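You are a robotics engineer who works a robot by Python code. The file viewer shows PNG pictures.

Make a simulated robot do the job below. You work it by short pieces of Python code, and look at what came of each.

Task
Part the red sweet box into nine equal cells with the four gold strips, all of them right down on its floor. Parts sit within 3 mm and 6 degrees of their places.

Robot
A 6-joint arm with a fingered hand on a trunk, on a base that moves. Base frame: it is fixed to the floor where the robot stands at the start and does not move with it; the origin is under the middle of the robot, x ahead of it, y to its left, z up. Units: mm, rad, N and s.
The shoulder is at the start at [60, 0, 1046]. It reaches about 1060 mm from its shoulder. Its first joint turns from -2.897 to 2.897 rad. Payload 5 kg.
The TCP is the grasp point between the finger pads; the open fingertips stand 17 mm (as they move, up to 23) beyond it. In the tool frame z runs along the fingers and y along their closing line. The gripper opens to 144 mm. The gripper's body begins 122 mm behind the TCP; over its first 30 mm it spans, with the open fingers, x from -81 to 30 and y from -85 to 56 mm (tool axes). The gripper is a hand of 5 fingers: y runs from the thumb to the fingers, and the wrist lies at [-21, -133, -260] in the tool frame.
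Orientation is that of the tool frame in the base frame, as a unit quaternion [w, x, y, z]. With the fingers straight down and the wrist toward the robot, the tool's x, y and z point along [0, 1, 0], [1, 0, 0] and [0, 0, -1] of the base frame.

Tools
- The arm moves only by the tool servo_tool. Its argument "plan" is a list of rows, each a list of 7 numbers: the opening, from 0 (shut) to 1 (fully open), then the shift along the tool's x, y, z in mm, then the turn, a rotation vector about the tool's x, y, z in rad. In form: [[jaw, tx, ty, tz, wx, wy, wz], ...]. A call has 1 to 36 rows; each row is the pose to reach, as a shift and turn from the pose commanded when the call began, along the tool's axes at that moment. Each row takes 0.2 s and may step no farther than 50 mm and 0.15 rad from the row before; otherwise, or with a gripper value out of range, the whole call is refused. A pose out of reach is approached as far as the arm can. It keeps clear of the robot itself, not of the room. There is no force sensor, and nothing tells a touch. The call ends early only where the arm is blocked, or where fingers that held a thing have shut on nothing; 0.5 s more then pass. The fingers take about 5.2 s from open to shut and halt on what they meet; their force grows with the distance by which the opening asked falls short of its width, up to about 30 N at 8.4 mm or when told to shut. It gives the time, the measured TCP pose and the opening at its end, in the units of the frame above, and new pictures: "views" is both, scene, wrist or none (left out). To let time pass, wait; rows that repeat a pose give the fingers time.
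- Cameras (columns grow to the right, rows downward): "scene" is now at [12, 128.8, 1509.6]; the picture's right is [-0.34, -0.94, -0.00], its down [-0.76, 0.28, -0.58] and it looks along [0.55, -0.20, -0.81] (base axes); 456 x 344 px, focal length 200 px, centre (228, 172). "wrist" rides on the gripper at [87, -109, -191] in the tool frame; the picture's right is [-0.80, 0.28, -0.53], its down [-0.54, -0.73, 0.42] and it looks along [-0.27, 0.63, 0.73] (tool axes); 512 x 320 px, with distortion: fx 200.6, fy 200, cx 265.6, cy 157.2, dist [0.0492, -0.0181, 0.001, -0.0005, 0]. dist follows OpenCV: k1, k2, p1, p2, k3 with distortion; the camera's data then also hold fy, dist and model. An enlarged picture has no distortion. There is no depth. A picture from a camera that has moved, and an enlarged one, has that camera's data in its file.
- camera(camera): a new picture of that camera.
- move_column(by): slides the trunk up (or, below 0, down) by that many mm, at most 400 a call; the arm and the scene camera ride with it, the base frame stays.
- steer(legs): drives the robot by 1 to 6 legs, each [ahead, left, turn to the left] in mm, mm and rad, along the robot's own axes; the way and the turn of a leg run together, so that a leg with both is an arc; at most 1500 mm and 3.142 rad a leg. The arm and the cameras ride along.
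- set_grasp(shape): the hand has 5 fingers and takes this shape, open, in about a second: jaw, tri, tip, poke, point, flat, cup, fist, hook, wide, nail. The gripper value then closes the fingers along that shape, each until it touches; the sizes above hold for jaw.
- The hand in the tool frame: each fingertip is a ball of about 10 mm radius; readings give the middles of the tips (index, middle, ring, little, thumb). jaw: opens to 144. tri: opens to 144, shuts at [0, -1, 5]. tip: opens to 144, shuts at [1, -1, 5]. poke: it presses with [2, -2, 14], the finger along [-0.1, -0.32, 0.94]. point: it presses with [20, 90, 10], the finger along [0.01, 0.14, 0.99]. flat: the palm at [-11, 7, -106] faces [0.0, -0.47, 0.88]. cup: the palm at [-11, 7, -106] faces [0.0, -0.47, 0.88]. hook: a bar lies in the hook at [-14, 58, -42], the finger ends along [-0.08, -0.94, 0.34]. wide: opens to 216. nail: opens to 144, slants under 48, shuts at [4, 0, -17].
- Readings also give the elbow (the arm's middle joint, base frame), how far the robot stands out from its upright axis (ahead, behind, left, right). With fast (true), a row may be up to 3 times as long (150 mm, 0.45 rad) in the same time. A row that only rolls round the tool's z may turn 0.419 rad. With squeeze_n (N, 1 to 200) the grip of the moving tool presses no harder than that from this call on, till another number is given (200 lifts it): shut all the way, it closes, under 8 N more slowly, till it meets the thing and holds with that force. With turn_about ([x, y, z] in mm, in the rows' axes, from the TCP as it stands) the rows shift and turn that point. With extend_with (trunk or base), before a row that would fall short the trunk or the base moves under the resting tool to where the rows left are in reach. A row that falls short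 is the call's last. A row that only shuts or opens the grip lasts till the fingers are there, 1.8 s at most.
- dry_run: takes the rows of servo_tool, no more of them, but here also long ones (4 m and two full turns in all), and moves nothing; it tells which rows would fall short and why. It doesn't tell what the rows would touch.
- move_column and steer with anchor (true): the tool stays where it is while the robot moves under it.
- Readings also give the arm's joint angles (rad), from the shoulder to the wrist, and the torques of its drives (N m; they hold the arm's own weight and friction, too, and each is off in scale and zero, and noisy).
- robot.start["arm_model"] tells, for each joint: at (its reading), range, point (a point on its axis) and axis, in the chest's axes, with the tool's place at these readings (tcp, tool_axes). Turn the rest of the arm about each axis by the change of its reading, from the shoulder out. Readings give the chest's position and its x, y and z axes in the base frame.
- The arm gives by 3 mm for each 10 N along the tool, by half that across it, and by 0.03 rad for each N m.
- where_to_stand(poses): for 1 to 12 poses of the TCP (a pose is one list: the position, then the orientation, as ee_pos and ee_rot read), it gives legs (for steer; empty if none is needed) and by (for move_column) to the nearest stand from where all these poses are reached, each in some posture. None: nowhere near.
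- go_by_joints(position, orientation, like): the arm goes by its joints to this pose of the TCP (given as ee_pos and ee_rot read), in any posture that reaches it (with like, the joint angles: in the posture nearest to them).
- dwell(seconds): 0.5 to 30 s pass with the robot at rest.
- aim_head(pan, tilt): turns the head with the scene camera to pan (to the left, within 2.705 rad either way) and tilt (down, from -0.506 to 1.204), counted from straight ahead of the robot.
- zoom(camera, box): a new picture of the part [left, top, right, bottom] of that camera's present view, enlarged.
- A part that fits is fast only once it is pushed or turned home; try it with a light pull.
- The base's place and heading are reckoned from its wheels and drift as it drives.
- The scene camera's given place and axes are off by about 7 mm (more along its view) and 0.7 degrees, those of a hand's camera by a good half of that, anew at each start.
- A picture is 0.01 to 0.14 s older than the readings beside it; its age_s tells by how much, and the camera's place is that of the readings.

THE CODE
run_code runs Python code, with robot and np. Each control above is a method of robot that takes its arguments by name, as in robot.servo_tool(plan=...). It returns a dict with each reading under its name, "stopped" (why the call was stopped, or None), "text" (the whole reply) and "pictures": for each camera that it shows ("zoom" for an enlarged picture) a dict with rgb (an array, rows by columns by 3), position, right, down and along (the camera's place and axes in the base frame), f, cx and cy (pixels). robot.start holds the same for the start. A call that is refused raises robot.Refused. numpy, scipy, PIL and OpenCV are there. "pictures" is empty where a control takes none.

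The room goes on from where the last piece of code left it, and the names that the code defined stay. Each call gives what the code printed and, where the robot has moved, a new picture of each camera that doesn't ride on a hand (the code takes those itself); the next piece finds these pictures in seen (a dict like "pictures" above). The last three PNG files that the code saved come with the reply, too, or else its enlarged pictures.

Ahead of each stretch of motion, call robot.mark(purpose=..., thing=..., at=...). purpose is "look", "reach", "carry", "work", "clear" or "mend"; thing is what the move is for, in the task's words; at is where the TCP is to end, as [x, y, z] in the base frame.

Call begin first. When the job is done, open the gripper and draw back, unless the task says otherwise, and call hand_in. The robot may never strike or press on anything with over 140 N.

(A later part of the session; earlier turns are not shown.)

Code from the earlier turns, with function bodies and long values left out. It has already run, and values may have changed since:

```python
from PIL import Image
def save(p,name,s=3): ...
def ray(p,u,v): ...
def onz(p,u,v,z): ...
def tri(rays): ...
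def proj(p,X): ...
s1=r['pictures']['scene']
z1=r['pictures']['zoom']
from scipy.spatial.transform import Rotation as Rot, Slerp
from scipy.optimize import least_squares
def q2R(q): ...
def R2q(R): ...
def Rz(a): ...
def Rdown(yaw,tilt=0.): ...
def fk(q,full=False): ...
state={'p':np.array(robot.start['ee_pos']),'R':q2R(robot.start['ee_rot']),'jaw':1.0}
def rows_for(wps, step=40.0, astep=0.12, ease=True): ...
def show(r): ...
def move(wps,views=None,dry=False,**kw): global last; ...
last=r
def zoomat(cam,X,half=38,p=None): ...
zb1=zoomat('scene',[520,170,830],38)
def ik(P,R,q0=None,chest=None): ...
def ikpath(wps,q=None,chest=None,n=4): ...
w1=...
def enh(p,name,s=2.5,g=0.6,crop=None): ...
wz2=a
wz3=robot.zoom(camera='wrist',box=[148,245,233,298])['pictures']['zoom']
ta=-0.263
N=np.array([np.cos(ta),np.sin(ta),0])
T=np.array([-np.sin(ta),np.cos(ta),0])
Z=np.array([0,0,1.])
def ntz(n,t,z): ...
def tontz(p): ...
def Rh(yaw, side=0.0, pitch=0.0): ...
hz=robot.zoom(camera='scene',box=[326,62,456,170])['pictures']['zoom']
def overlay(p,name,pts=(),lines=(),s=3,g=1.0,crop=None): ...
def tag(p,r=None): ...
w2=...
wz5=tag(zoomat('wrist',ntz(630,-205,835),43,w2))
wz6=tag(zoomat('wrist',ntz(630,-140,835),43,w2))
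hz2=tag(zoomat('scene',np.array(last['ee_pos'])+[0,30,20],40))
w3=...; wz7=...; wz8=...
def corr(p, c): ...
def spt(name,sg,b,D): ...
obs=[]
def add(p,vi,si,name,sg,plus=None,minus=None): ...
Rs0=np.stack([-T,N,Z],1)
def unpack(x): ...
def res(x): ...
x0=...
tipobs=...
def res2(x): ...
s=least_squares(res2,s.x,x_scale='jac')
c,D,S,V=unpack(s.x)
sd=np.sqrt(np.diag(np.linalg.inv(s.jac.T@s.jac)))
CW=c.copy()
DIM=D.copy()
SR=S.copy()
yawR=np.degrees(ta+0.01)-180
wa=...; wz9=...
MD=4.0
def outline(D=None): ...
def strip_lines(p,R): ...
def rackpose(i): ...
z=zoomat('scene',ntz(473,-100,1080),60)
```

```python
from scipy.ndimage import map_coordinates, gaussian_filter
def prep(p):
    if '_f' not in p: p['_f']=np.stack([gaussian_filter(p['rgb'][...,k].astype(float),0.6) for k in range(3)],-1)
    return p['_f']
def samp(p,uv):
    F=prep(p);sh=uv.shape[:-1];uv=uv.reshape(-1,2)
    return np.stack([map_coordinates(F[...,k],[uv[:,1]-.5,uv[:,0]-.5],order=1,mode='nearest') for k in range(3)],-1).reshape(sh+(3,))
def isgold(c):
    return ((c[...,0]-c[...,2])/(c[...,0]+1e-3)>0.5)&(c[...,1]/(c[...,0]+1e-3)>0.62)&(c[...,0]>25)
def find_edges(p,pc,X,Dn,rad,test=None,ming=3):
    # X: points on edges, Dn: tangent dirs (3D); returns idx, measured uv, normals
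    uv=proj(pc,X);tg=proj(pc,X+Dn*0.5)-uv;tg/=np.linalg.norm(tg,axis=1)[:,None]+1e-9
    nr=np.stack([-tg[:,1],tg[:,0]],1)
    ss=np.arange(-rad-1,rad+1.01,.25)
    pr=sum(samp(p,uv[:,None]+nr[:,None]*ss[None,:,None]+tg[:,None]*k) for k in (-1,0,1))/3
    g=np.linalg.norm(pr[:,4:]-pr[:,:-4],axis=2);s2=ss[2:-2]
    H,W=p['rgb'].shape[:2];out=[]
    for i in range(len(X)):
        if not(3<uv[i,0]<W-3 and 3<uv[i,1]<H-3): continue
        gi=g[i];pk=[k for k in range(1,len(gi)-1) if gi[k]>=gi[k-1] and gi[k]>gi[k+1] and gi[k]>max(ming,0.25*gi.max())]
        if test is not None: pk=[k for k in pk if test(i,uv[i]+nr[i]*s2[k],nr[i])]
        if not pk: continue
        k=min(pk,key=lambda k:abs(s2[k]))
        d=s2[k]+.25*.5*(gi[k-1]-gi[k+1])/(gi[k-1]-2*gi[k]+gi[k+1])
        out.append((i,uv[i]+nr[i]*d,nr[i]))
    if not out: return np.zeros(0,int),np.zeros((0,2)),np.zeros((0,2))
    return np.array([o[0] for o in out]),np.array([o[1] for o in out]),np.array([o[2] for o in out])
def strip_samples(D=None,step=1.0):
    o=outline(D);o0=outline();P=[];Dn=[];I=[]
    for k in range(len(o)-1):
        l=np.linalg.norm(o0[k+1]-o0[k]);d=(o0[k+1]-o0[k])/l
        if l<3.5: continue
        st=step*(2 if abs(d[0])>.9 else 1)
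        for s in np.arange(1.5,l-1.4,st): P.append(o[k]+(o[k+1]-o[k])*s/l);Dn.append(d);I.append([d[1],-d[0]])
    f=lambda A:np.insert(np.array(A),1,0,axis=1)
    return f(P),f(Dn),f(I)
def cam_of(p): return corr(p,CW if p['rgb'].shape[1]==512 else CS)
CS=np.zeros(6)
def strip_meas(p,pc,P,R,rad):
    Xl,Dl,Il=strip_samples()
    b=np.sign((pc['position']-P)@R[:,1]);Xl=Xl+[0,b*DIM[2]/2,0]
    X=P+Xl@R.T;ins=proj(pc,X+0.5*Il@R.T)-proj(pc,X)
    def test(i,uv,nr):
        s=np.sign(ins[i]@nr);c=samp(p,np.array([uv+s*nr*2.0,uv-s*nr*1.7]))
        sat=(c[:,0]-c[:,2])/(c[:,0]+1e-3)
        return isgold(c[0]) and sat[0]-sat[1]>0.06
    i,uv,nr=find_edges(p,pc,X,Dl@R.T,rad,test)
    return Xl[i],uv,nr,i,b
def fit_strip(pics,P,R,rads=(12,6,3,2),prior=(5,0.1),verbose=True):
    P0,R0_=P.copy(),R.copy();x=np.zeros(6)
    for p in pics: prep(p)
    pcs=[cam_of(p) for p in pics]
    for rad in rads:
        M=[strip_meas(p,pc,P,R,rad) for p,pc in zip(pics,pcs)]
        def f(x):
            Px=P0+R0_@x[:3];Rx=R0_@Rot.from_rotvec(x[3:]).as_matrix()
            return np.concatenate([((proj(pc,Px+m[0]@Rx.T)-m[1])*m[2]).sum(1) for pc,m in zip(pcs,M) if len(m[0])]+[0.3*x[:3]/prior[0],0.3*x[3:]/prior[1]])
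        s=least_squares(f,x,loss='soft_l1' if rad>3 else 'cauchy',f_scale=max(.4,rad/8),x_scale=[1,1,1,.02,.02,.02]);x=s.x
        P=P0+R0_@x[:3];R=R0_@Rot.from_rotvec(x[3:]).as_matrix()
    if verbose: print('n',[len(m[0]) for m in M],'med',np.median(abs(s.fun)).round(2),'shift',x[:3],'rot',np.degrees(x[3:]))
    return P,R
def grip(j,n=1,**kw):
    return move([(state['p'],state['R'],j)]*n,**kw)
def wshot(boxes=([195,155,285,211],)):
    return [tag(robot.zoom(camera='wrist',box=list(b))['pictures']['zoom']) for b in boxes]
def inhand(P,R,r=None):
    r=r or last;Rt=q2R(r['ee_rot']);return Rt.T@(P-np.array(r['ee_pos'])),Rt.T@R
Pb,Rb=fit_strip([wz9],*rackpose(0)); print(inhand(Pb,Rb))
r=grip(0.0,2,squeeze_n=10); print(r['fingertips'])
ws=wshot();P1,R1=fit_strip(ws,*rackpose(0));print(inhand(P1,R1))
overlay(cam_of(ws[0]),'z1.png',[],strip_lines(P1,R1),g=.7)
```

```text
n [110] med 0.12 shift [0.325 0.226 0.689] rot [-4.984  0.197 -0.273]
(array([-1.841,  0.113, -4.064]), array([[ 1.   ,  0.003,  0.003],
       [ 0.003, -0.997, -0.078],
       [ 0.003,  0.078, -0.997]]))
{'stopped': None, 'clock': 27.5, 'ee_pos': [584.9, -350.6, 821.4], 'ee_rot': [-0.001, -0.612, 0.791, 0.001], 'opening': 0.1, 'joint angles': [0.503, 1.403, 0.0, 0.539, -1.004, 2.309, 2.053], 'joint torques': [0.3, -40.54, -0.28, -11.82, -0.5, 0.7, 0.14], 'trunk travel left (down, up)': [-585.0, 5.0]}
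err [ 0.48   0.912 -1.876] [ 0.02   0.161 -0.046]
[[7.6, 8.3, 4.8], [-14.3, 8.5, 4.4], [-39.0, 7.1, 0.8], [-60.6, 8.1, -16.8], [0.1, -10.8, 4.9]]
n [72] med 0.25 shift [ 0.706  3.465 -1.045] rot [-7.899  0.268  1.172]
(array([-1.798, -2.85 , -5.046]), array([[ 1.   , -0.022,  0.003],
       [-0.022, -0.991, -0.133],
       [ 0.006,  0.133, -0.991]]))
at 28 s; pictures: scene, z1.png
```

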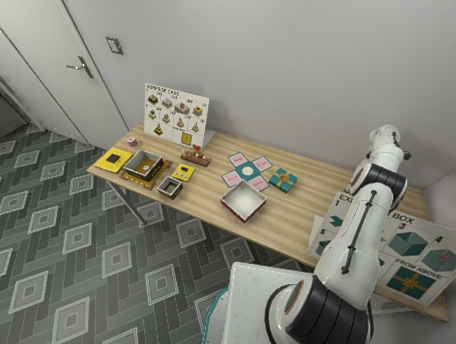

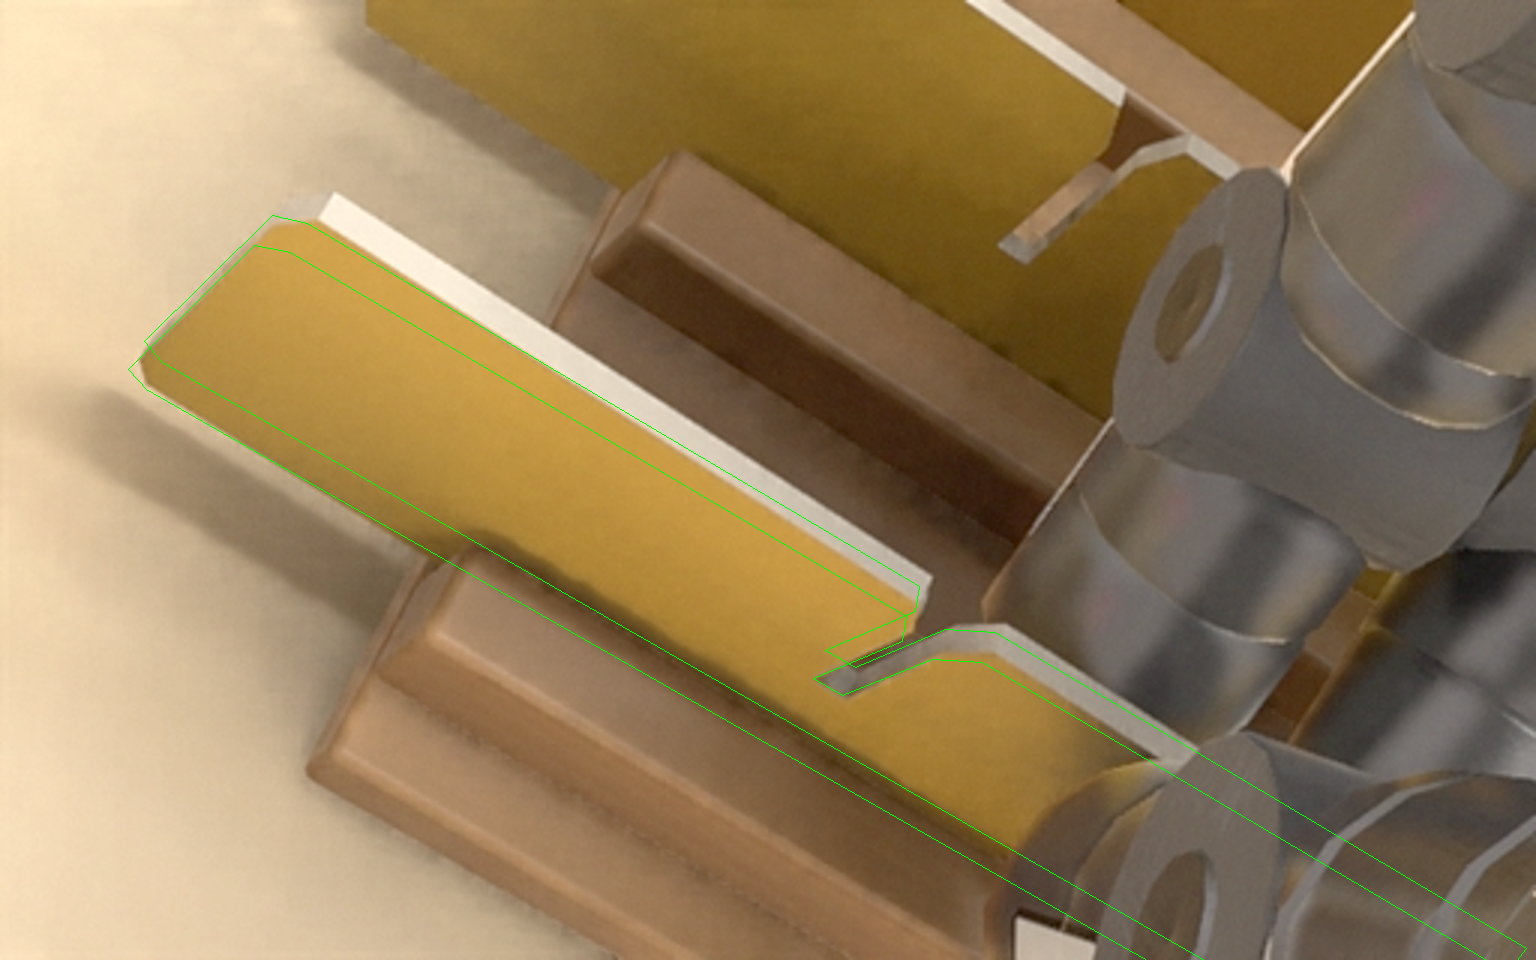

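```python
p=ws[0]
for uv in [(300,300),(700,600),(900,800),(500,310),(1050,670),(250,480),(300,400),(200,300),(880,665),(700,400),(600,700),(800,100)]:
    c=samp(p,np.array([uv])/3)[0];print(uv,c.round(),((c[0]-c[2])/c[0]).round(2),(c[1]/c[0]).round(2))
Xl,Dl,Il=strip_samples();print(Xl[::25],Il[::25])
F=prep(p);sat=(F[...,1]-F[...,2])/(F[...,0]+1);Image.fromarray((np.clip(sat/.6,0,1)*255).astype(np.uint8)).resize((1536,960),Image.BICUBIC).save('z1.png')
```

```text
(300, 300) [110.  78.  27.] 0.75 0.71
(700, 600) [95. 63. 19.] 0.8 0.67
(900, 800) [35. 21.  6.] 0.82 0.6
(500, 310) [144. 134. 117.] 0.19 0.93
(1050, 670) [85. 78. 68.] 0.2 0.91
(250, 480) [75. 61. 43.] 0.43 0.81
(300, 400) [96. 67. 23.] 0.76 0.7
(200, 300) [106.  83.  51.] 0.52 0.78
(880, 665) [57. 47. 39.] 0.32 0.83
(700, 400) [48. 34. 23.] 0.53 0.71
(600, 700) [75. 55. 38.] 0.5 0.73
(800, 100) [62. 42.  9.] 0.86 0.68
[[ 22.625   0.     -1.373]
 [ 26.175   0.     -5.641]
 [ 74.358   0.     -4.349]
 [ 74.358   0.    -29.349]
 [ 25.008   0.    -34.492]
 [-24.992   0.    -34.492]
 [-74.358   0.    -30.143]
 [-74.358   0.     -5.143]
 [-26.175   0.     -5.5  ]
 [-22.774   0.     -1.711]] [[-0.916  0.    -0.402]
 [ 1.     0.    -0.   ]
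 [-1.     0.    -0.   ]
 [-1.     0.    -0.   ]
 [ 0.     0.     1.   ]
 [ 0.     0.     1.   ]
 [ 1.     0.    -0.   ]
 [ 1.     0.    -0.   ]
 [-1.     0.    -0.   ]
 [ 0.916  0.    -0.402]]
at 28 s; pictures: z1.png
```

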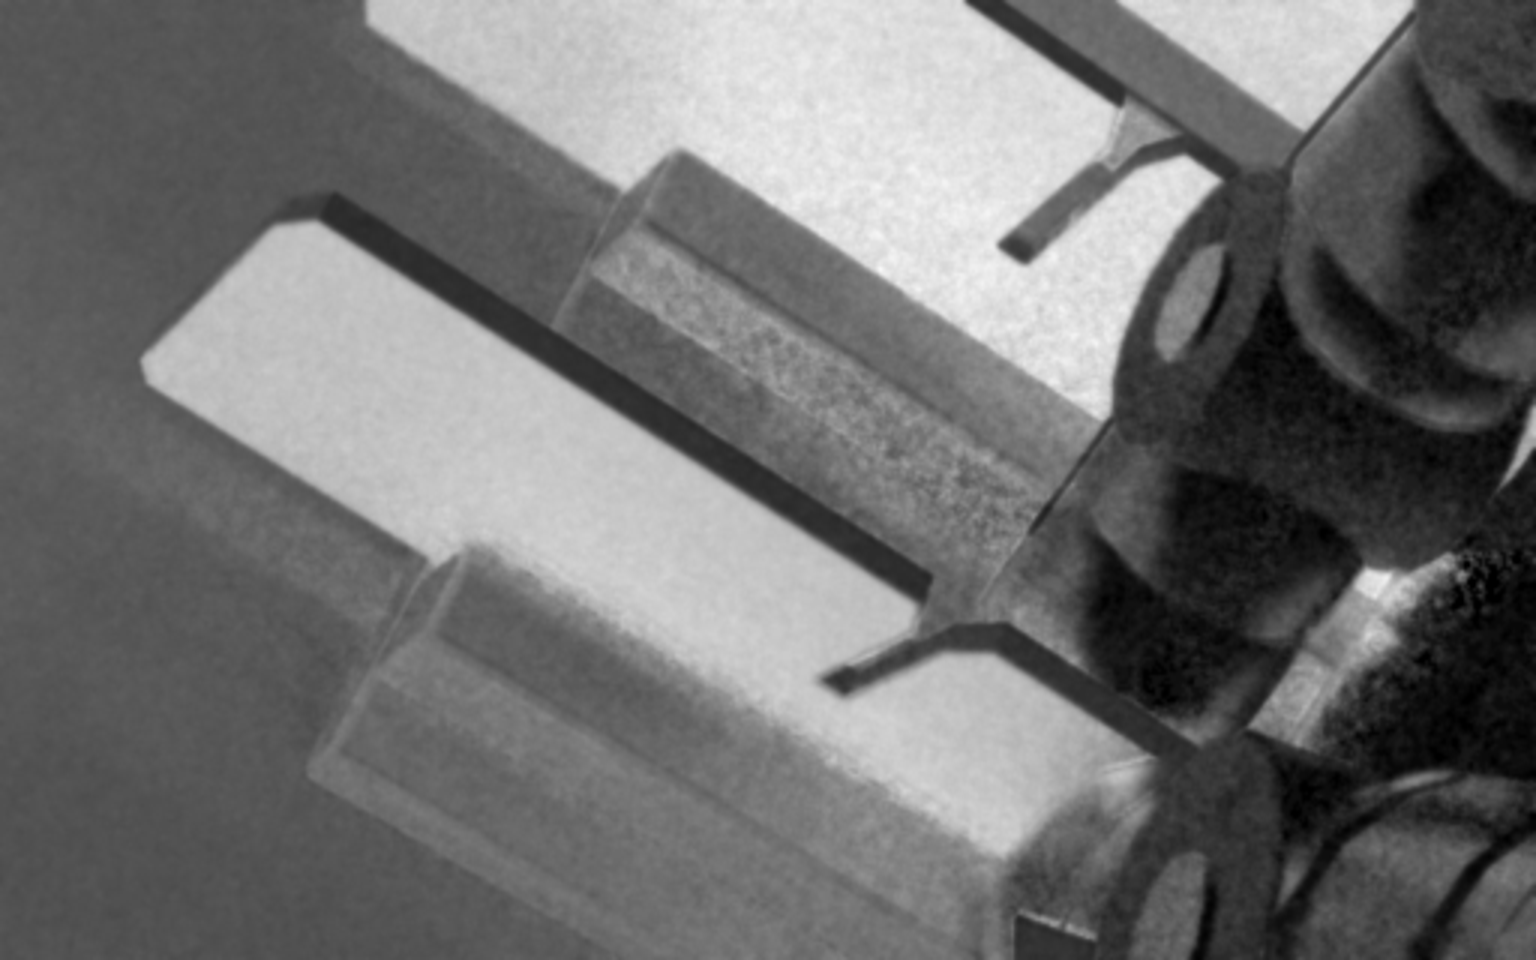

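```python
def ontoolx(p,u,v,x):
    o,d=ray(cam_of(p),u,v);o=p['R'].T@(o-p['P']);d=p['R'].T@d
    return o+d*(x-o[0])/d[0]
for x in (10,12): print('thumb IP',ontoolx(wz9,932/3,750/3,x))
for x in (19,21): print('index DIP',ontoolx(wz9,997/3,155/3,x))
# rough scene calibration from fingertips and points known from the wrist camera
cw=lambda p:corr(p,CW)
pts=[]
P,R=hz['P'],hz['R']
pts+=[(hz,P+R@np.array([-16,82,6]),(981,706),3),(hz,P+R@np.array([9,82,5]),(906,688),3),(hz,P+R@np.array([-39,83,0]),(1099,683),3)]
pts+=[(hz2,hz2['P']+hz2['R']@np.array([0,-50,4]),(394,293),2)]
Xc,e=tri([ray(cw(w1),577/2,632/2),ray(cw(w2),531/2,290/2),ray(cw(w3),258/2,114/2)]);print('card base',tontz(Xc),e)
Xt,e=tri([ray(cw(w1),575/2,372/2),ray(cw(w2),272/2,138/2)]);print('table corner',tontz(Xt),e)
for zz in (825,830,835):
  def f(c):
    out=list(c/np.array([5,5,9,.009,.009,.009]))
    for p,X,uv,sc in pts: out+=list((proj(corr(p,c),X)[0]-np.array(uv)/sc)/1.5)
    return np.array(out)
  s=least_squares(f,np.zeros(6),x_scale='jac');CS=s.x
  c=[onz(corr(zb1,CS),u/2,v/2,zz) for u,v in [(179,354),(449,125),(742,352),(473,614)]]
  print(zz,np.mean(c,0),[ (float(np.linalg.norm(c[i]-c[i-1]).round(1)),float(np.degrees(np.arctan2(*(c[i]-c[i-1])[1::-1])).round(1))) for i in range(4)])
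print(CS,s.fun)
g=state['p'].copy()
wps=[(g+[0,0,20],Rh(yawR),0,10),(g+[0,0,55],Rh(yawR),0,20),(ntz(645,-120,915),Rh(-197),0,30),(ntz(615,0,925),Rh(-202),0),([535,155,895],Rh(-216.5),0)]
ikpath(wps+[([535,155,820],Rh(-216.5),0),([495,185,820],Rh(-216.5),0)]);r=move(wps,dry=True)
```

```text
thumb IP [ 10.    -29.805 -22.624]
thumb IP [ 12.    -31.708 -26.724]
index DIP [ 19.     32.02  -13.054]
index DIP [ 21.     28.168 -17.93 ]
card base [ 506.321 -450.68   785.092] [np.float64(1.5559853703957596), np.float64(2.4440248134434843), np.float64(1.1552696283344073)]
table corner [ 872.277 -500.706  789.59 ] [np.float64(1.411890084430635), np.float64(1.411890084430966)]
825 [487.633 148.568 825.   ] [(144.4, 56.8), (147.2, -34.3), (145.0, -123.0), (147.7, 145.4)]
830 [484.821 148.593 830.   ] [(143.4, 56.8), (146.2, -34.3), (144.1, -123.0), (146.8, 145.4)]
835 [482.008 148.619 835.   ] [(142.5, 56.8), (145.3, -34.3), (143.2, -123.0), (145.9, 145.4)]
[18.825  1.876 43.76  -0.04  -0.006 -0.044] [ 3.765  0.375  4.862 -4.481 -0.69  -4.845 -0.458 -2.617  0.983 -7.27  -8.572  7.302  5.707  1.482]
[ 584. -352.  843.] [ 0.506  1.354  0.     0.584 -1.005  2.314  2.048] 0.0 elbow [ 372. -172. 1214.] w [ 719. -364. 1103.] [ 678. -354. 1048.]
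[ 584. -352.  878.] [ 0.506  1.289  0.     0.618 -1.044  2.367  2.006] 0.0 elbow [ 369. -170. 1237.] w [ 719. -364. 1138.] [ 678. -354. 1083.]
[ 592. -284.  915.] [ 0.427  1.116  0.     0.85  -0.914  2.29   2.183] 0.0 elbow [ 367. -139. 1297.] w [ 725. -302. 1175.] [ 685. -290. 1119.]
[ 594. -160.  925.] [ 0.278  0.956  0.     1.117 -0.663  2.118  2.507] 0.0 elbow [ 362.  -86. 1348.] w [ 726. -190. 1185.] [ 686. -174. 1129.]
[535 155 895] [-0.101  0.803  0.     1.519 -0.022  1.711  3.002] 34.3 elbow [ 342.   28. 1394.] w [ 667.   60. 1142.] [ 630.   90. 1091.]
[535 155 820] [-0.096  0.929  0.     1.512  0.07   1.553  3.002] 33.9 elbow [ 367.   29. 1357.] w [ 660.   57. 1068.] [ 624.   88. 1016.]
[495 185 820] [-0.143  0.85   0.     1.682  0.192  1.427  3.002] 38.3 elbow [ 351.   41. 1380.] w [ 615.   79. 1066.] [ 580.  111. 1015.]
20 would fall short: row 18, 19, 20 (row 18: joint 6 at its end (1 is at the shoulder); short by 25.0 mm and 0.035 rad; another posture of the arm reaches the last pose; with extend_with the robot looks for a place from which the rows are in reach)
fingertips at the last pose, as now bent (base frame): [[524.0, 154.0, 888.0], [536.0, 173.0, 889.0], [552.0, 192.0, 893.0], [565.0, 209.0, 912.0], [544.0, 149.0, 890.0]]
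at 29 s; pictures: scene
```

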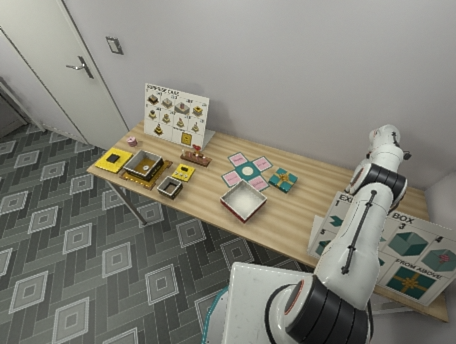

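```python
P,R=hz['P'],hz['R']
spts=[(hz,P+R@np.array([-39,83,0]),(981,706),3),(hz,P+R@np.array([-16,82,6]),(906,688),3),(hz,P+R@np.array([-61,80,-27]),(1099,683),3),(hz2,hz2['P']+hz2['R']@np.array([0,-50,4]),(394,293),2),(s1,Xt,(1335,522),3)]
def f(c):
    out=list(c/np.array([5,5,9,.009,.009,.009]))
    for p,X,uv,sc in spts: out+=list((proj(corr(p,c),X)[0]-np.array(uv)/sc)/1.5)
    return np.array(out)
s=least_squares(f,np.zeros(6),x_scale='jac');CS=s.x
for zz in (825,830,835):
  c=[onz(corr(zb1,CS),u/2,v/2,zz) for u,v in [(179,354),(449,125),(742,352),(473,614)]]
  print(zz,np.mean(c,0),[ (float(np.linalg.norm(c[i]-c[i-1]).round(1)),float(np.degrees(np.arctan2(*(c[i]-c[i-1])[1::-1])).round(1))) for i in range(4)])
print(CS,s.fun)
zb2=zoomat('scene',[512,165,820],38);zb2['chest']=last['chest position']
wps=[(g+[0,0,20],Rh(yawR),0,10),(g+[0,0,55],Rh(yawR),0,20),(ntz(648,-120,915),Rh(-188),0,30),(ntz(620,10,925),Rh(-170),0),([525,175,885],Rh(-126.5),0)]
ikpath(wps+[([525,175,820],Rh(-126.5),0),([525,175,820],Rh(-80),0),([525,175,820],Rh(-36.5),0)]);r=move(wps,dry=True)
```

```text
825 [509.334 178.926 825.   ] [(155.8, 53.3), (157.2, -36.6), (156.6, -127.0), (156.3, 143.1)]
830 [506.307 178.877 830.   ] [(154.9, 53.3), (156.3, -36.6), (155.7, -127.0), (155.4, 143.1)]
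835 [503.279 178.827 835.   ] [(153.9, 53.3), (155.3, -36.6), (154.7, -127.0), (154.4, 143.1)]
[-4.035  3.946  0.034 -0.003 -0.007  0.01 ] [-0.807  0.789  0.004 -0.317 -0.77   1.088  0.563  0.006  0.126  0.383  0.281  0.071 -0.787  0.056  0.151 -1.071]
[ 584. -352.  843.] [ 0.506  1.354  0.     0.584 -1.005  2.314  2.048] 0.0 elbow [ 372. -172. 1214.] w [ 719. -364. 1103.] [ 678. -354. 1048.]
[ 584. -352.  878.] [ 0.506  1.289  0.     0.618 -1.044  2.367  2.006] 0.0 elbow [ 369. -170. 1237.] w [ 719. -364. 1138.] [ 678. -354. 1083.]
[ 595. -284.  915.] [ 0.399  1.097  0.     0.885 -0.959  2.239  2.097] 0.0 elbow [ 369. -130. 1303.] w [ 730. -282. 1175.] [ 688. -276. 1119.]
[ 601. -152.  925.] [ 0.159  0.91   0.     1.2   -0.872  2.023  2.182] 0.0 elbow [ 362.  -48. 1363.] w [ 729. -107. 1185.] [ 687. -115. 1129.]
[525 175 885] [-0.512  0.785  0.     1.543 -0.771  1.704  2.317] 0.0 elbow [ 304.  136. 1399.] w [ 587.  295. 1145.] [ 562.  261. 1089.]
[525 175 820] [-0.512  0.908  0.     1.514 -0.726  1.585  2.391] 0.0 elbow [ 326.  148. 1363.] w [ 587.  295. 1080.] [ 562.  261. 1024.]
[525 175 820] [-0.626  0.747  0.     1.844 -1.02   1.17   2.227] 0.0 elbow [ 280.  157. 1409.] w [ 481.  303. 1080.] [ 488.  261. 1024.]
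[525 175 820] [-0.606  0.594  0.     2.171 -1.562  0.72   2.315] 0.0 elbow [ 252.  131. 1448.] w [ 405.  237. 1080.] [ 439.  212. 1024.]
20 every row is in reach
fingertips at the last pose, as now bent (base frame): [[526.0, 165.0, 878.0], [507.0, 178.0, 879.0], [489.0, 194.0, 883.0], [472.0, 207.0, 902.0], [531.0, 185.0, 880.0]]
at 29 s; pictures: scene, 070_zoom.png
```

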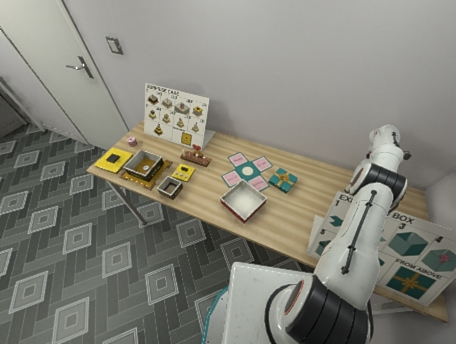

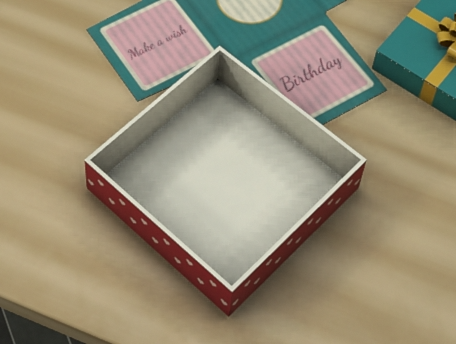

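```python
robot.mark(purpose='carry', thing='first gold strip', at=[526,197,820])
wps=[(g+[0,0,20],Rh(yawR),0,10),(g+[0,0,55],Rh(yawR),0,20),(ntz(648,-120,910),Rh(-188),0,30),(ntz(620,10,920),Rh(-168),0),([525,197,880],Rh(-126.8),0)]
r=move(wps,views='both');w4=tag(r['pictures']['wrist']);save(w4,'w.png',2);print(r['fingertips'])
ws4=wshot();enh(ws4[0],'z1.png',3,.7)
zs4=tag(zoomat('scene',[510,185,835],38));save(zs4,'z2.png',3)
```

```text
{'stopped': None, 'clock': 33.9, 'ee_pos': [525.0, 198.2, 880.5], 'ee_rot': [-0.001, 0.949, -0.316, -0.002], 'opening': 0.0, 'joint angles': [-0.541, 0.819, 0.0, 1.489, -0.764, 1.744, 2.314], 'joint torques': [0.68, -33.0, -0.3, -9.5, -0.72, 1.18, 0.07], 'trunk travel left (down, up)': [-585.0, 5.0]}
err [0.  1.2 0.5] [ 0.181  0.181 -0.034]
[[9.0, 7.9, 6.0], [-15.5, 7.7, 5.1], [-39.0, 5.9, -0.1], [-61.0, 6.9, -18.1], [0.1, -10.8, 4.9]]
at 34 s; pictures: scene, w.png, z1.png, z2.png
```

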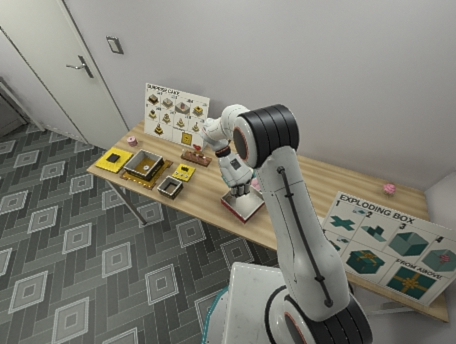

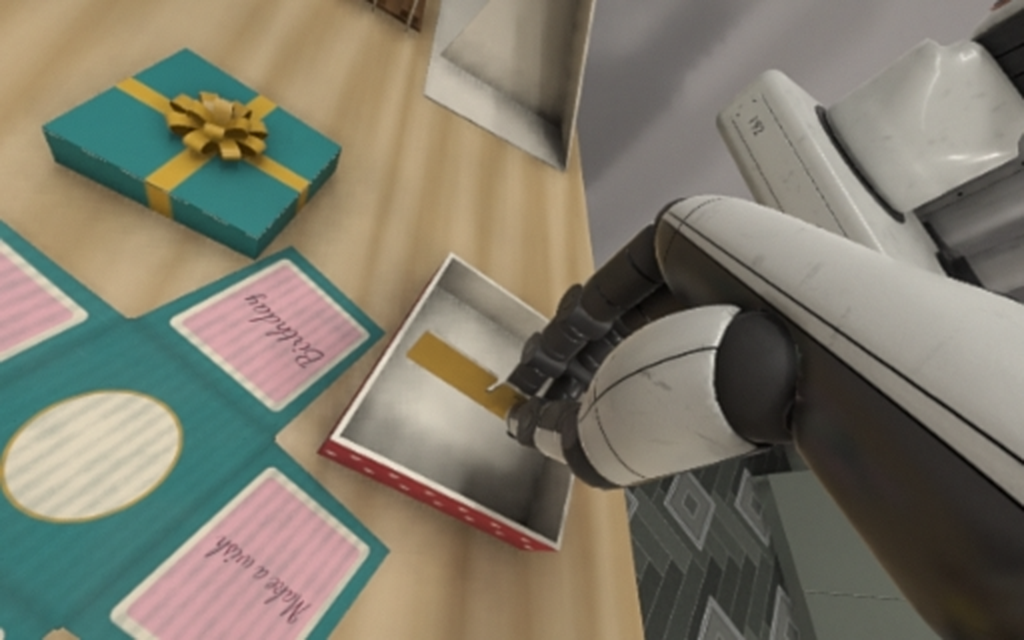

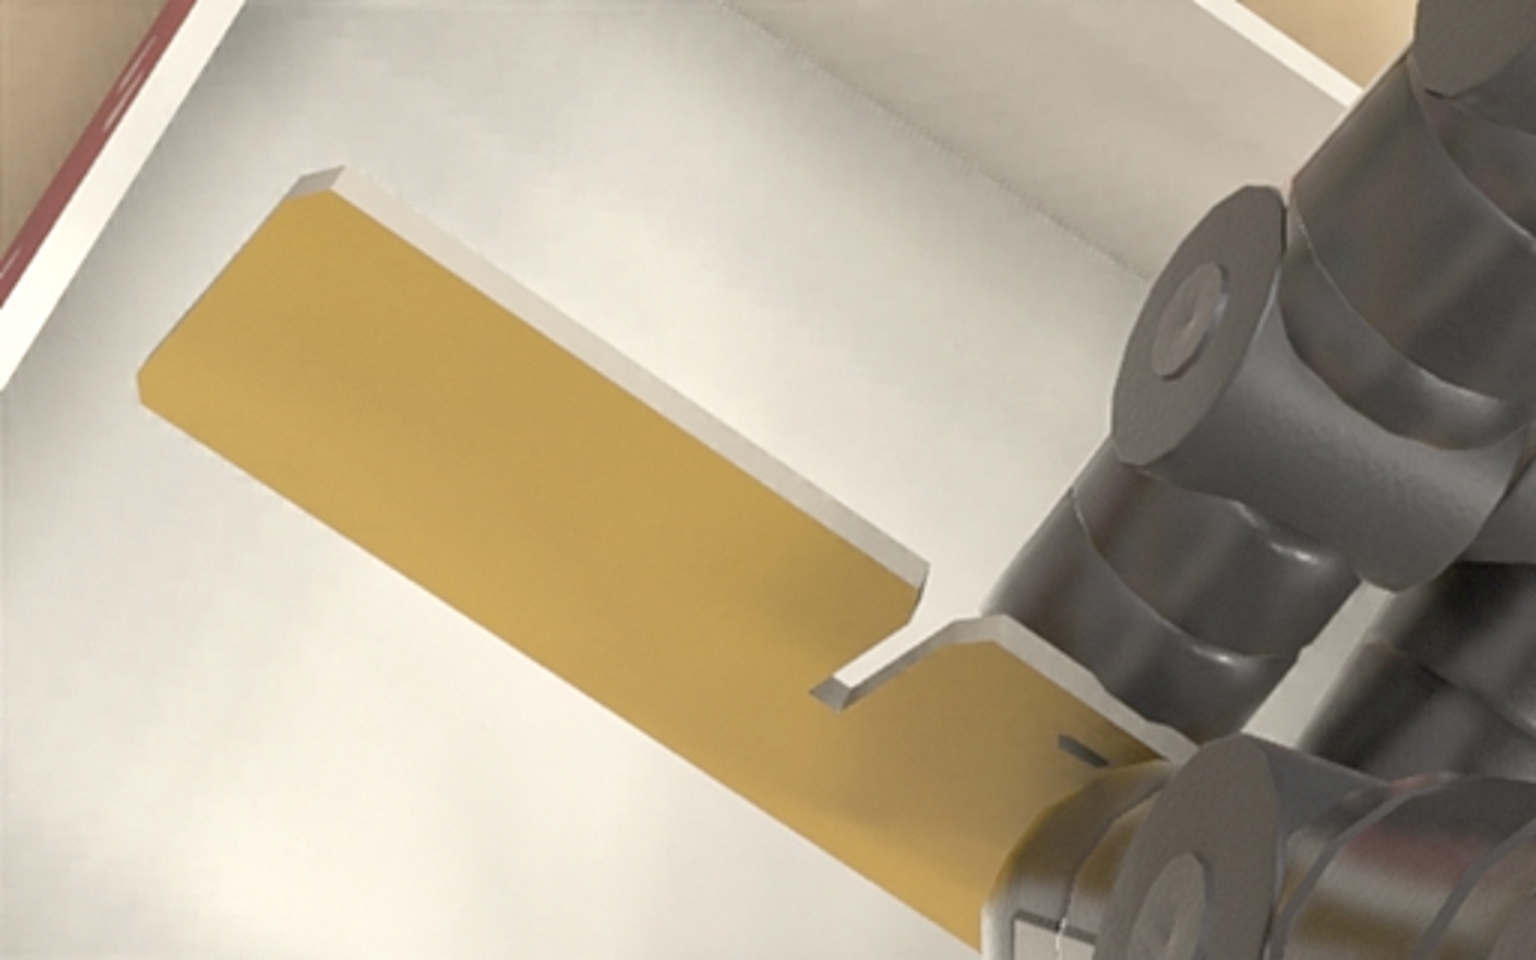

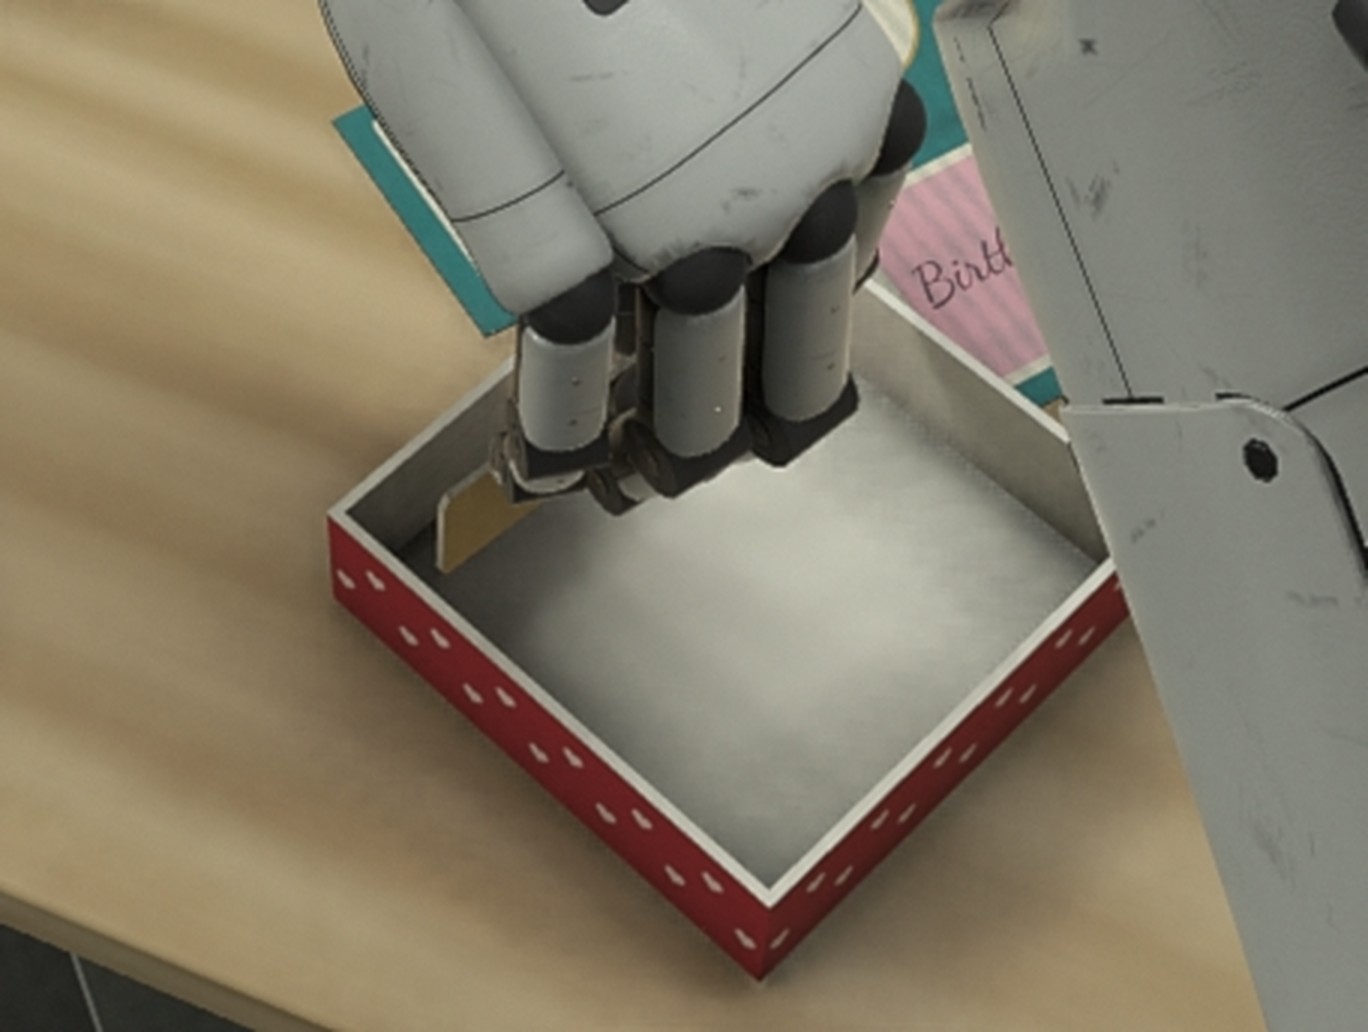

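```python
wb4=wshot([[185,115,275,171],[150,190,240,246],[215,230,305,286]])
def box_segments(B):
    cx,cy,zr,yaw,ho,hi,df,hb=B
    Rb=Rz(yaw);c=np.array([cx,cy,zr]);segs=[]
    for k in range(4):
        Rk=Rb@Rz(k*np.pi/2)
        for name,h,dz in (('ro',ho,0),('ri',hi,0),('fl',hi,-df),('bo',ho,-hb)):
            segs.append((name,k,c+Rk@[h,-h,dz],c+Rk@[h,h,dz],Rk[:,0]))
        segs.append(('v',k,c+Rk@[ho,ho,0],c+Rk@[ho,ho,-hb],Rk[:,0]))
    return segs
def box_lines(B,names=('ro','ri','fl','bo','v')): return [[s[2],s[3]] for s in box_segments(B) if s[0] in names]
BOX=np.array([508,179,827,np.radians(53.2),78,75,38,41.])
Ph0=np.array([-2,-1,-6.]);Rh0=np.diag([1,-1,-1.])
def toworld(Ph,Rh_,r=None):
    r=r or last;Rt=q2R(r['ee_rot']);return np.array(r['ee_pos'])+Rt@Ph,Rt@Rh_
P1,R1=fit_strip(ws4,*toworld(Ph0,Rh0),rads=(14,10,6,3,2));print(inhand(P1,R1))
overlay(cam_of(ws4[0]),'z1.png',[],strip_lines(P1,R1)+box_lines(BOX),g=.7)
ims=[]
for p in wb4:
    overlay(cam_of(p),'t.png',[],box_lines(BOX),s=2,g=.7);ims.append(np.array(Image.open('t.png')))
Image.fromarray(np.vstack(ims)).save('z2.png')
overlay(cam_of(zs4),'z3.png',[],strip_lines(P1,R1)+box_lines(BOX),g=.7)
```

```text
n [113] med 0.05 shift [-0.373 -0.231 -0.298] rot [ 2.561  0.659 -2.903]
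(array([-2.373, -0.769, -5.702]), array([[ 0.999,  0.051,  0.01 ],
       [ 0.05 , -0.998,  0.045],
       [ 0.013, -0.044, -0.999]]))
at 34 s; pictures: t.png, z2.png, z3.png
```

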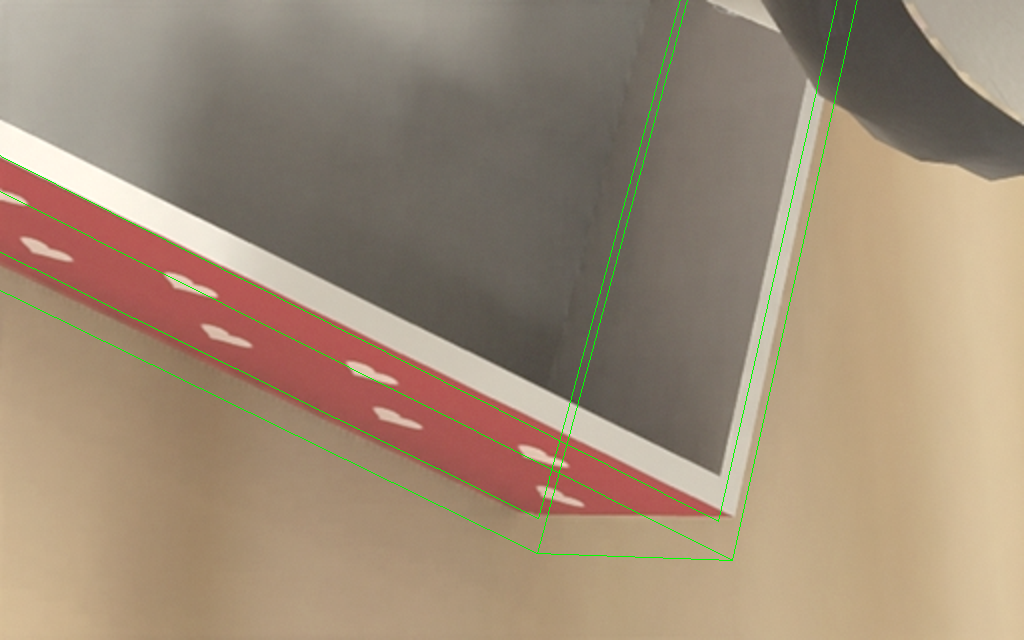

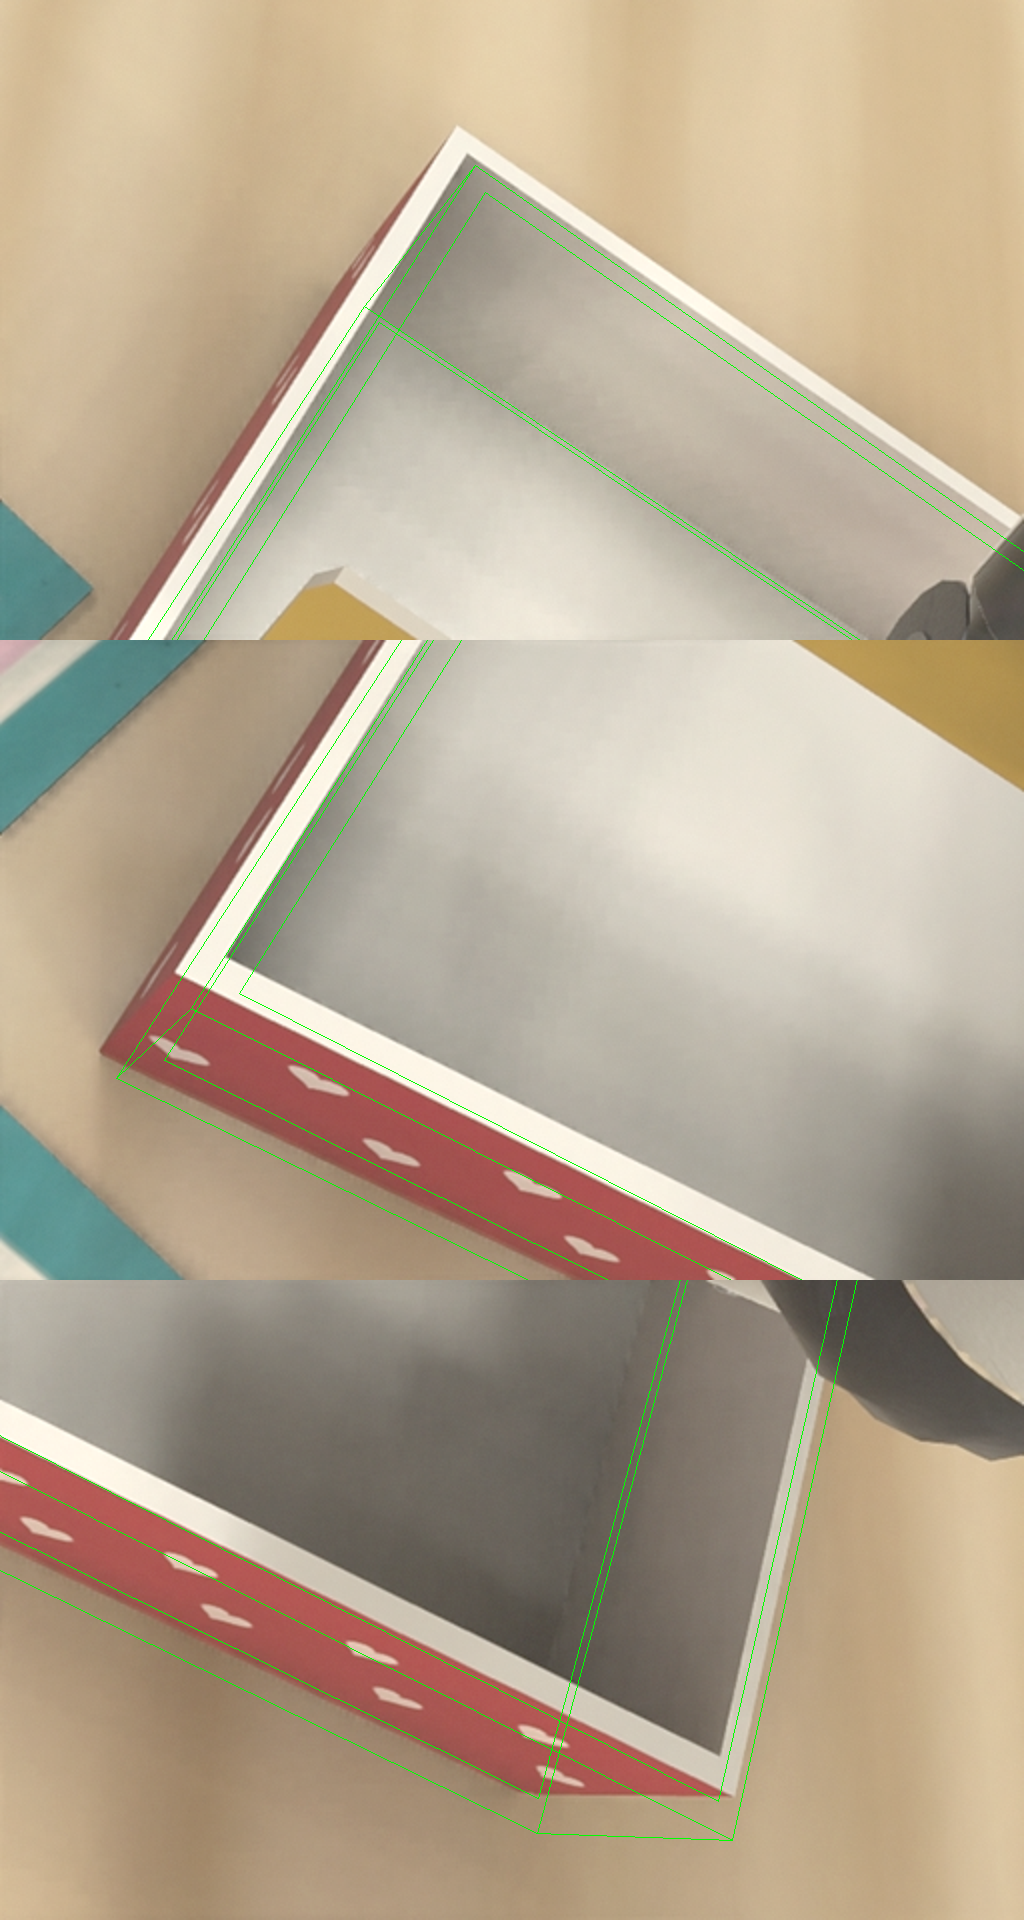

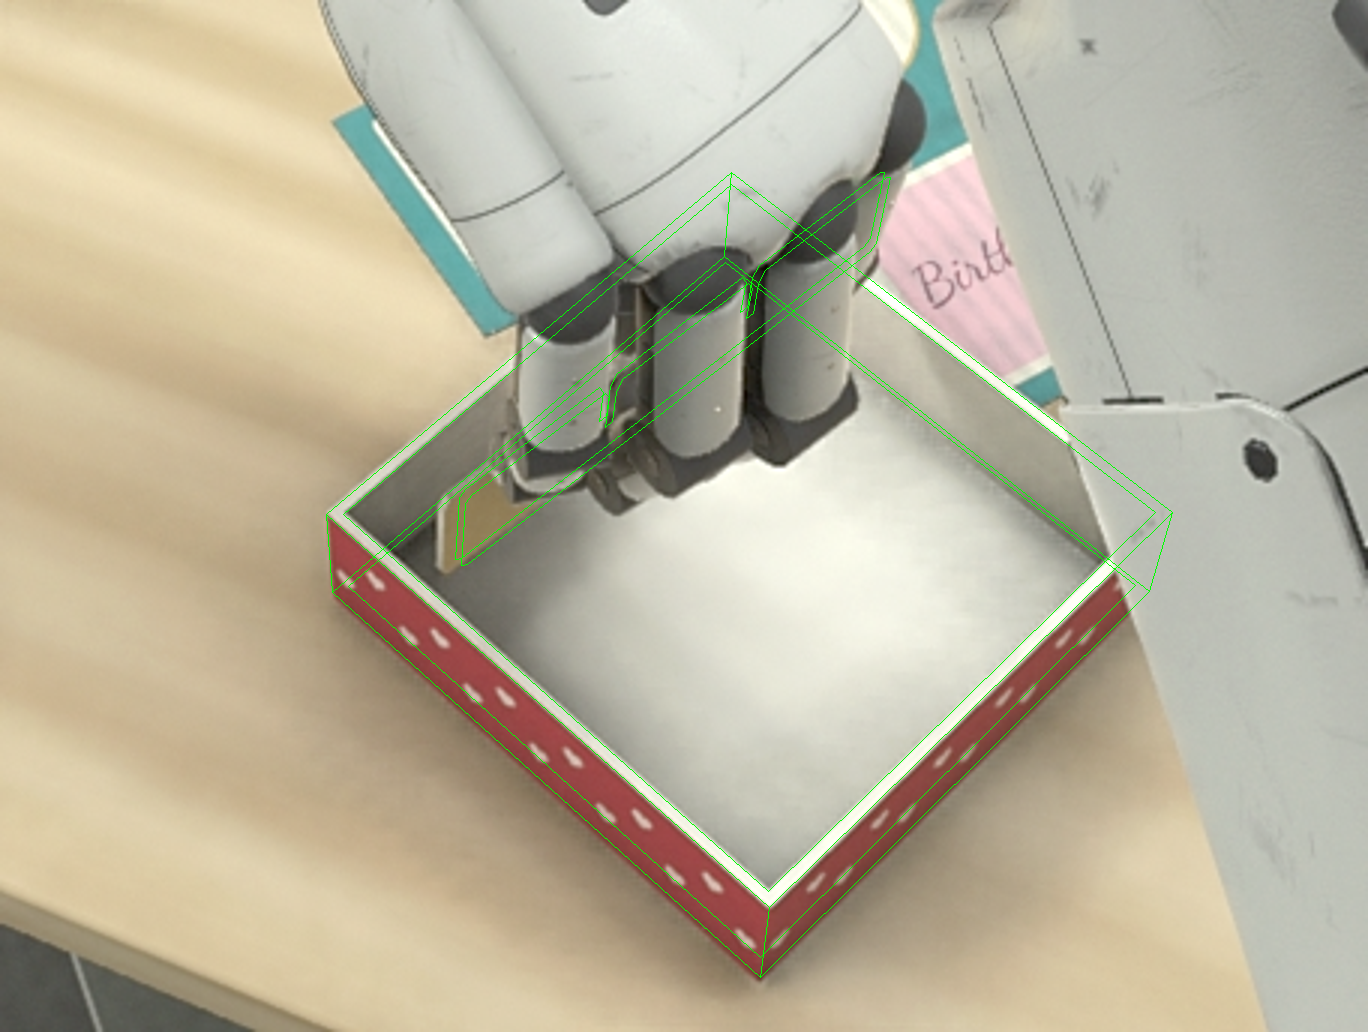

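```python
def bcorner(B,k,kind):
    cx,cy,zr,yaw,ho,hi,df,hb=B
    h,dz={'ro':(ho,0),'ri':(hi,0),'bo':(ho,-hb),'fl':(hi,-df)}[kind]
    return np.array([cx,cy,zr])+Rz(yaw+k*np.pi/2)@[h,h,dz]
# general bundle
VAL={'CW':CW.copy(),'CS':CS.copy(),'DIM':DIM.copy(),'SR':SR.ravel().copy(),'BOX':BOX.copy()}
SIG={'CW':np.array([3,3,4,.005,.005,.005]),'CS':np.array([5,5,9,.009,.009,.009])}
TERMS={}
def vkey(p):
    w=p['rgb'].shape[1]==512
    k=('w' if w else 's')+str(np.round(p['position'],1))
    if k not in VAL:
        VAL[k]=np.zeros(6);SIG[k]=np.array([.5,.5,.5,.0015,.0015,.0015]) if w else np.array([1,1,1,.001,.001,.001])
    return k
def camv(p,V=None):
    k=vkey(p);V=V or VAL
    return corr(p,V['CW' if k[0]=='w' else 'CS']+V[k])
def solve(keys=None,terms=None,loss='soft_l1'):
    keys=keys or list(VAL);terms=terms or list(TERMS)
    ofs=np.cumsum([0]+[len(VAL[k]) for k in keys])
    def un(x):
        V=dict(VAL);V.update({k:x[ofs[i]:ofs[i+1]] for i,k in enumerate(keys)});return V
    def rob(r): return np.sign(r)*np.sqrt(4*np.log1p(r*r/4)) if loss=='cauchy' else np.sign(r)*np.sqrt(8*(np.sqrt(1+r*r/4)-1))
    def f(x):
        V=un(x);return np.concatenate([rob(np.ravel(TERMS[t](V))) for t in terms]+[V[k]/SIG[k] for k in keys if k in SIG])
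    s=least_squares(f,np.concatenate([VAL[k] for k in keys]),x_scale='jac',max_nfev=25,diff_step=None)
    VAL.update(un(s.x));sd=np.sqrt(np.diag(np.linalg.pinv(s.jac.T@s.jac)))
    return {k:sd[ofs[i]:ofs[i+1]] for i,k in enumerate(keys)}
def t_rack(V):
    out=[];cache={};S=V['SR'].reshape(4,5);Rr=[Rs0@Rot.from_rotvec([s[3],0,s[4]]).as_matrix() for s in S];Pp=[ntz(*s[:3]) for s in S]
    for p,vi,si,name,sg,b,uv in obs:
        cache.setdefault(id(p),(p,[],[]));cache[id(p)][1].append(Pp[si]+Rr[si]@spt(name,sg,b,V['DIM']));cache[id(p)][2].append(uv)
    return np.concatenate([((proj(camv(p,V),X)-np.array(uv))/0.6).ravel() for p,X,uv in cache.values()]+[(S[1:,2]-S[0,2])/.05])
for o in obs: vkey(o[0])
TERMS['rack']=t_rack
TERMS['tips']=lambda V:np.array([(proj(corr(p,V['CW']),p['P']+p['R']@t)[0]-uv)/4.5 for p,t,uv in tipobs])
for o in spts[:4]: vkey(o[0])
TERMS['stips']=lambda V:np.array([(proj(camv(p,V),X)[0]-np.array(uv)/sc)/1.5 for p,X,uv,sc in spts[:4]])
bobs=[(wb4[0],2,'ro',(457,125),2),(wb4[0],2,'ri',(467,154),2),(wb4[1],3,'ro',(175,332),2),(wb4[1],3,'ri',(226,317),2),(wb4[1],3,'bo',(99,411),2),(wb4[2],0,'ro',(735,516),2),(wb4[2],0,'ri',(720,476),2),(wb4[2],0,'bo',(533,515),2),
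(zs4,0,'ro',(329,514),3),(zs4,0,'bo',(333,596),3),(zs4,1,'ro',(770,908),3),(zs4,1,'ri',(769,889),3),(zs4,1,'bo',(761,981),3),(zb1,0,'ro',(179,354),2),(zb1,3,'ro',(449,125),2),(zb1,2,'ro',(742,352),2),(zb1,1,'ro',(473,614),2)]
for o in bobs: vkey(o[0])
vkey(zb2)
TERMS['bpts']=lambda V:np.array([(proj(camv(p,V),bcorner(V['BOX'],k,kind))[0]-np.array(uv)/sc)/.7 for p,k,kind,uv,sc in bobs])
TERMS['floor']=lambda V:np.array([(V['BOX'][7]-V['BOX'][6]-3)/2])
import time;t0=time.time()
sd=solve();print(time.time()-t0)
for k in ('CW','CS','DIM','BOX'): print(k,VAL[k],sd[k])
print(TERMS['bpts'](VAL).T)
```

```text
4.085242509841919
CW [-4.483 -2.465  2.86  -0.006  0.008 -0.003] [0.726 0.81  1.167 0.002 0.002 0.003]
CS [ 2.727  3.71   3.201 -0.002 -0.01   0.009] [3.456 3.551 3.05  0.004 0.004 0.003]
DIM [148.339  34.625   2.15   49.856   2.396  18.24    2.953   1.791] [0.556 0.352 0.047 0.181 0.152 0.227 0.038 0.073]
BOX [509.588 175.156 829.713   0.932  77.677  74.53   39.386  42.386] [1.016 0.724 1.81  0.003 0.343 0.335 1.827 0.407]
[[-0.23   0.046  0.03  -0.067  0.285  0.196  0.118 -0.446 -0.9    0.291  0.243  0.284  0.058 -0.163 -0.547  0.178  0.571]
 [ 0.329 -0.075  0.272 -0.137 -0.597  0.704 -0.266 -0.103  0.075 -0.206 -0.321  0.545 -0.247 -0.483  0.499 -0.56   0.357]]
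at 34 s; pictures: none, as the robot has not moved
```

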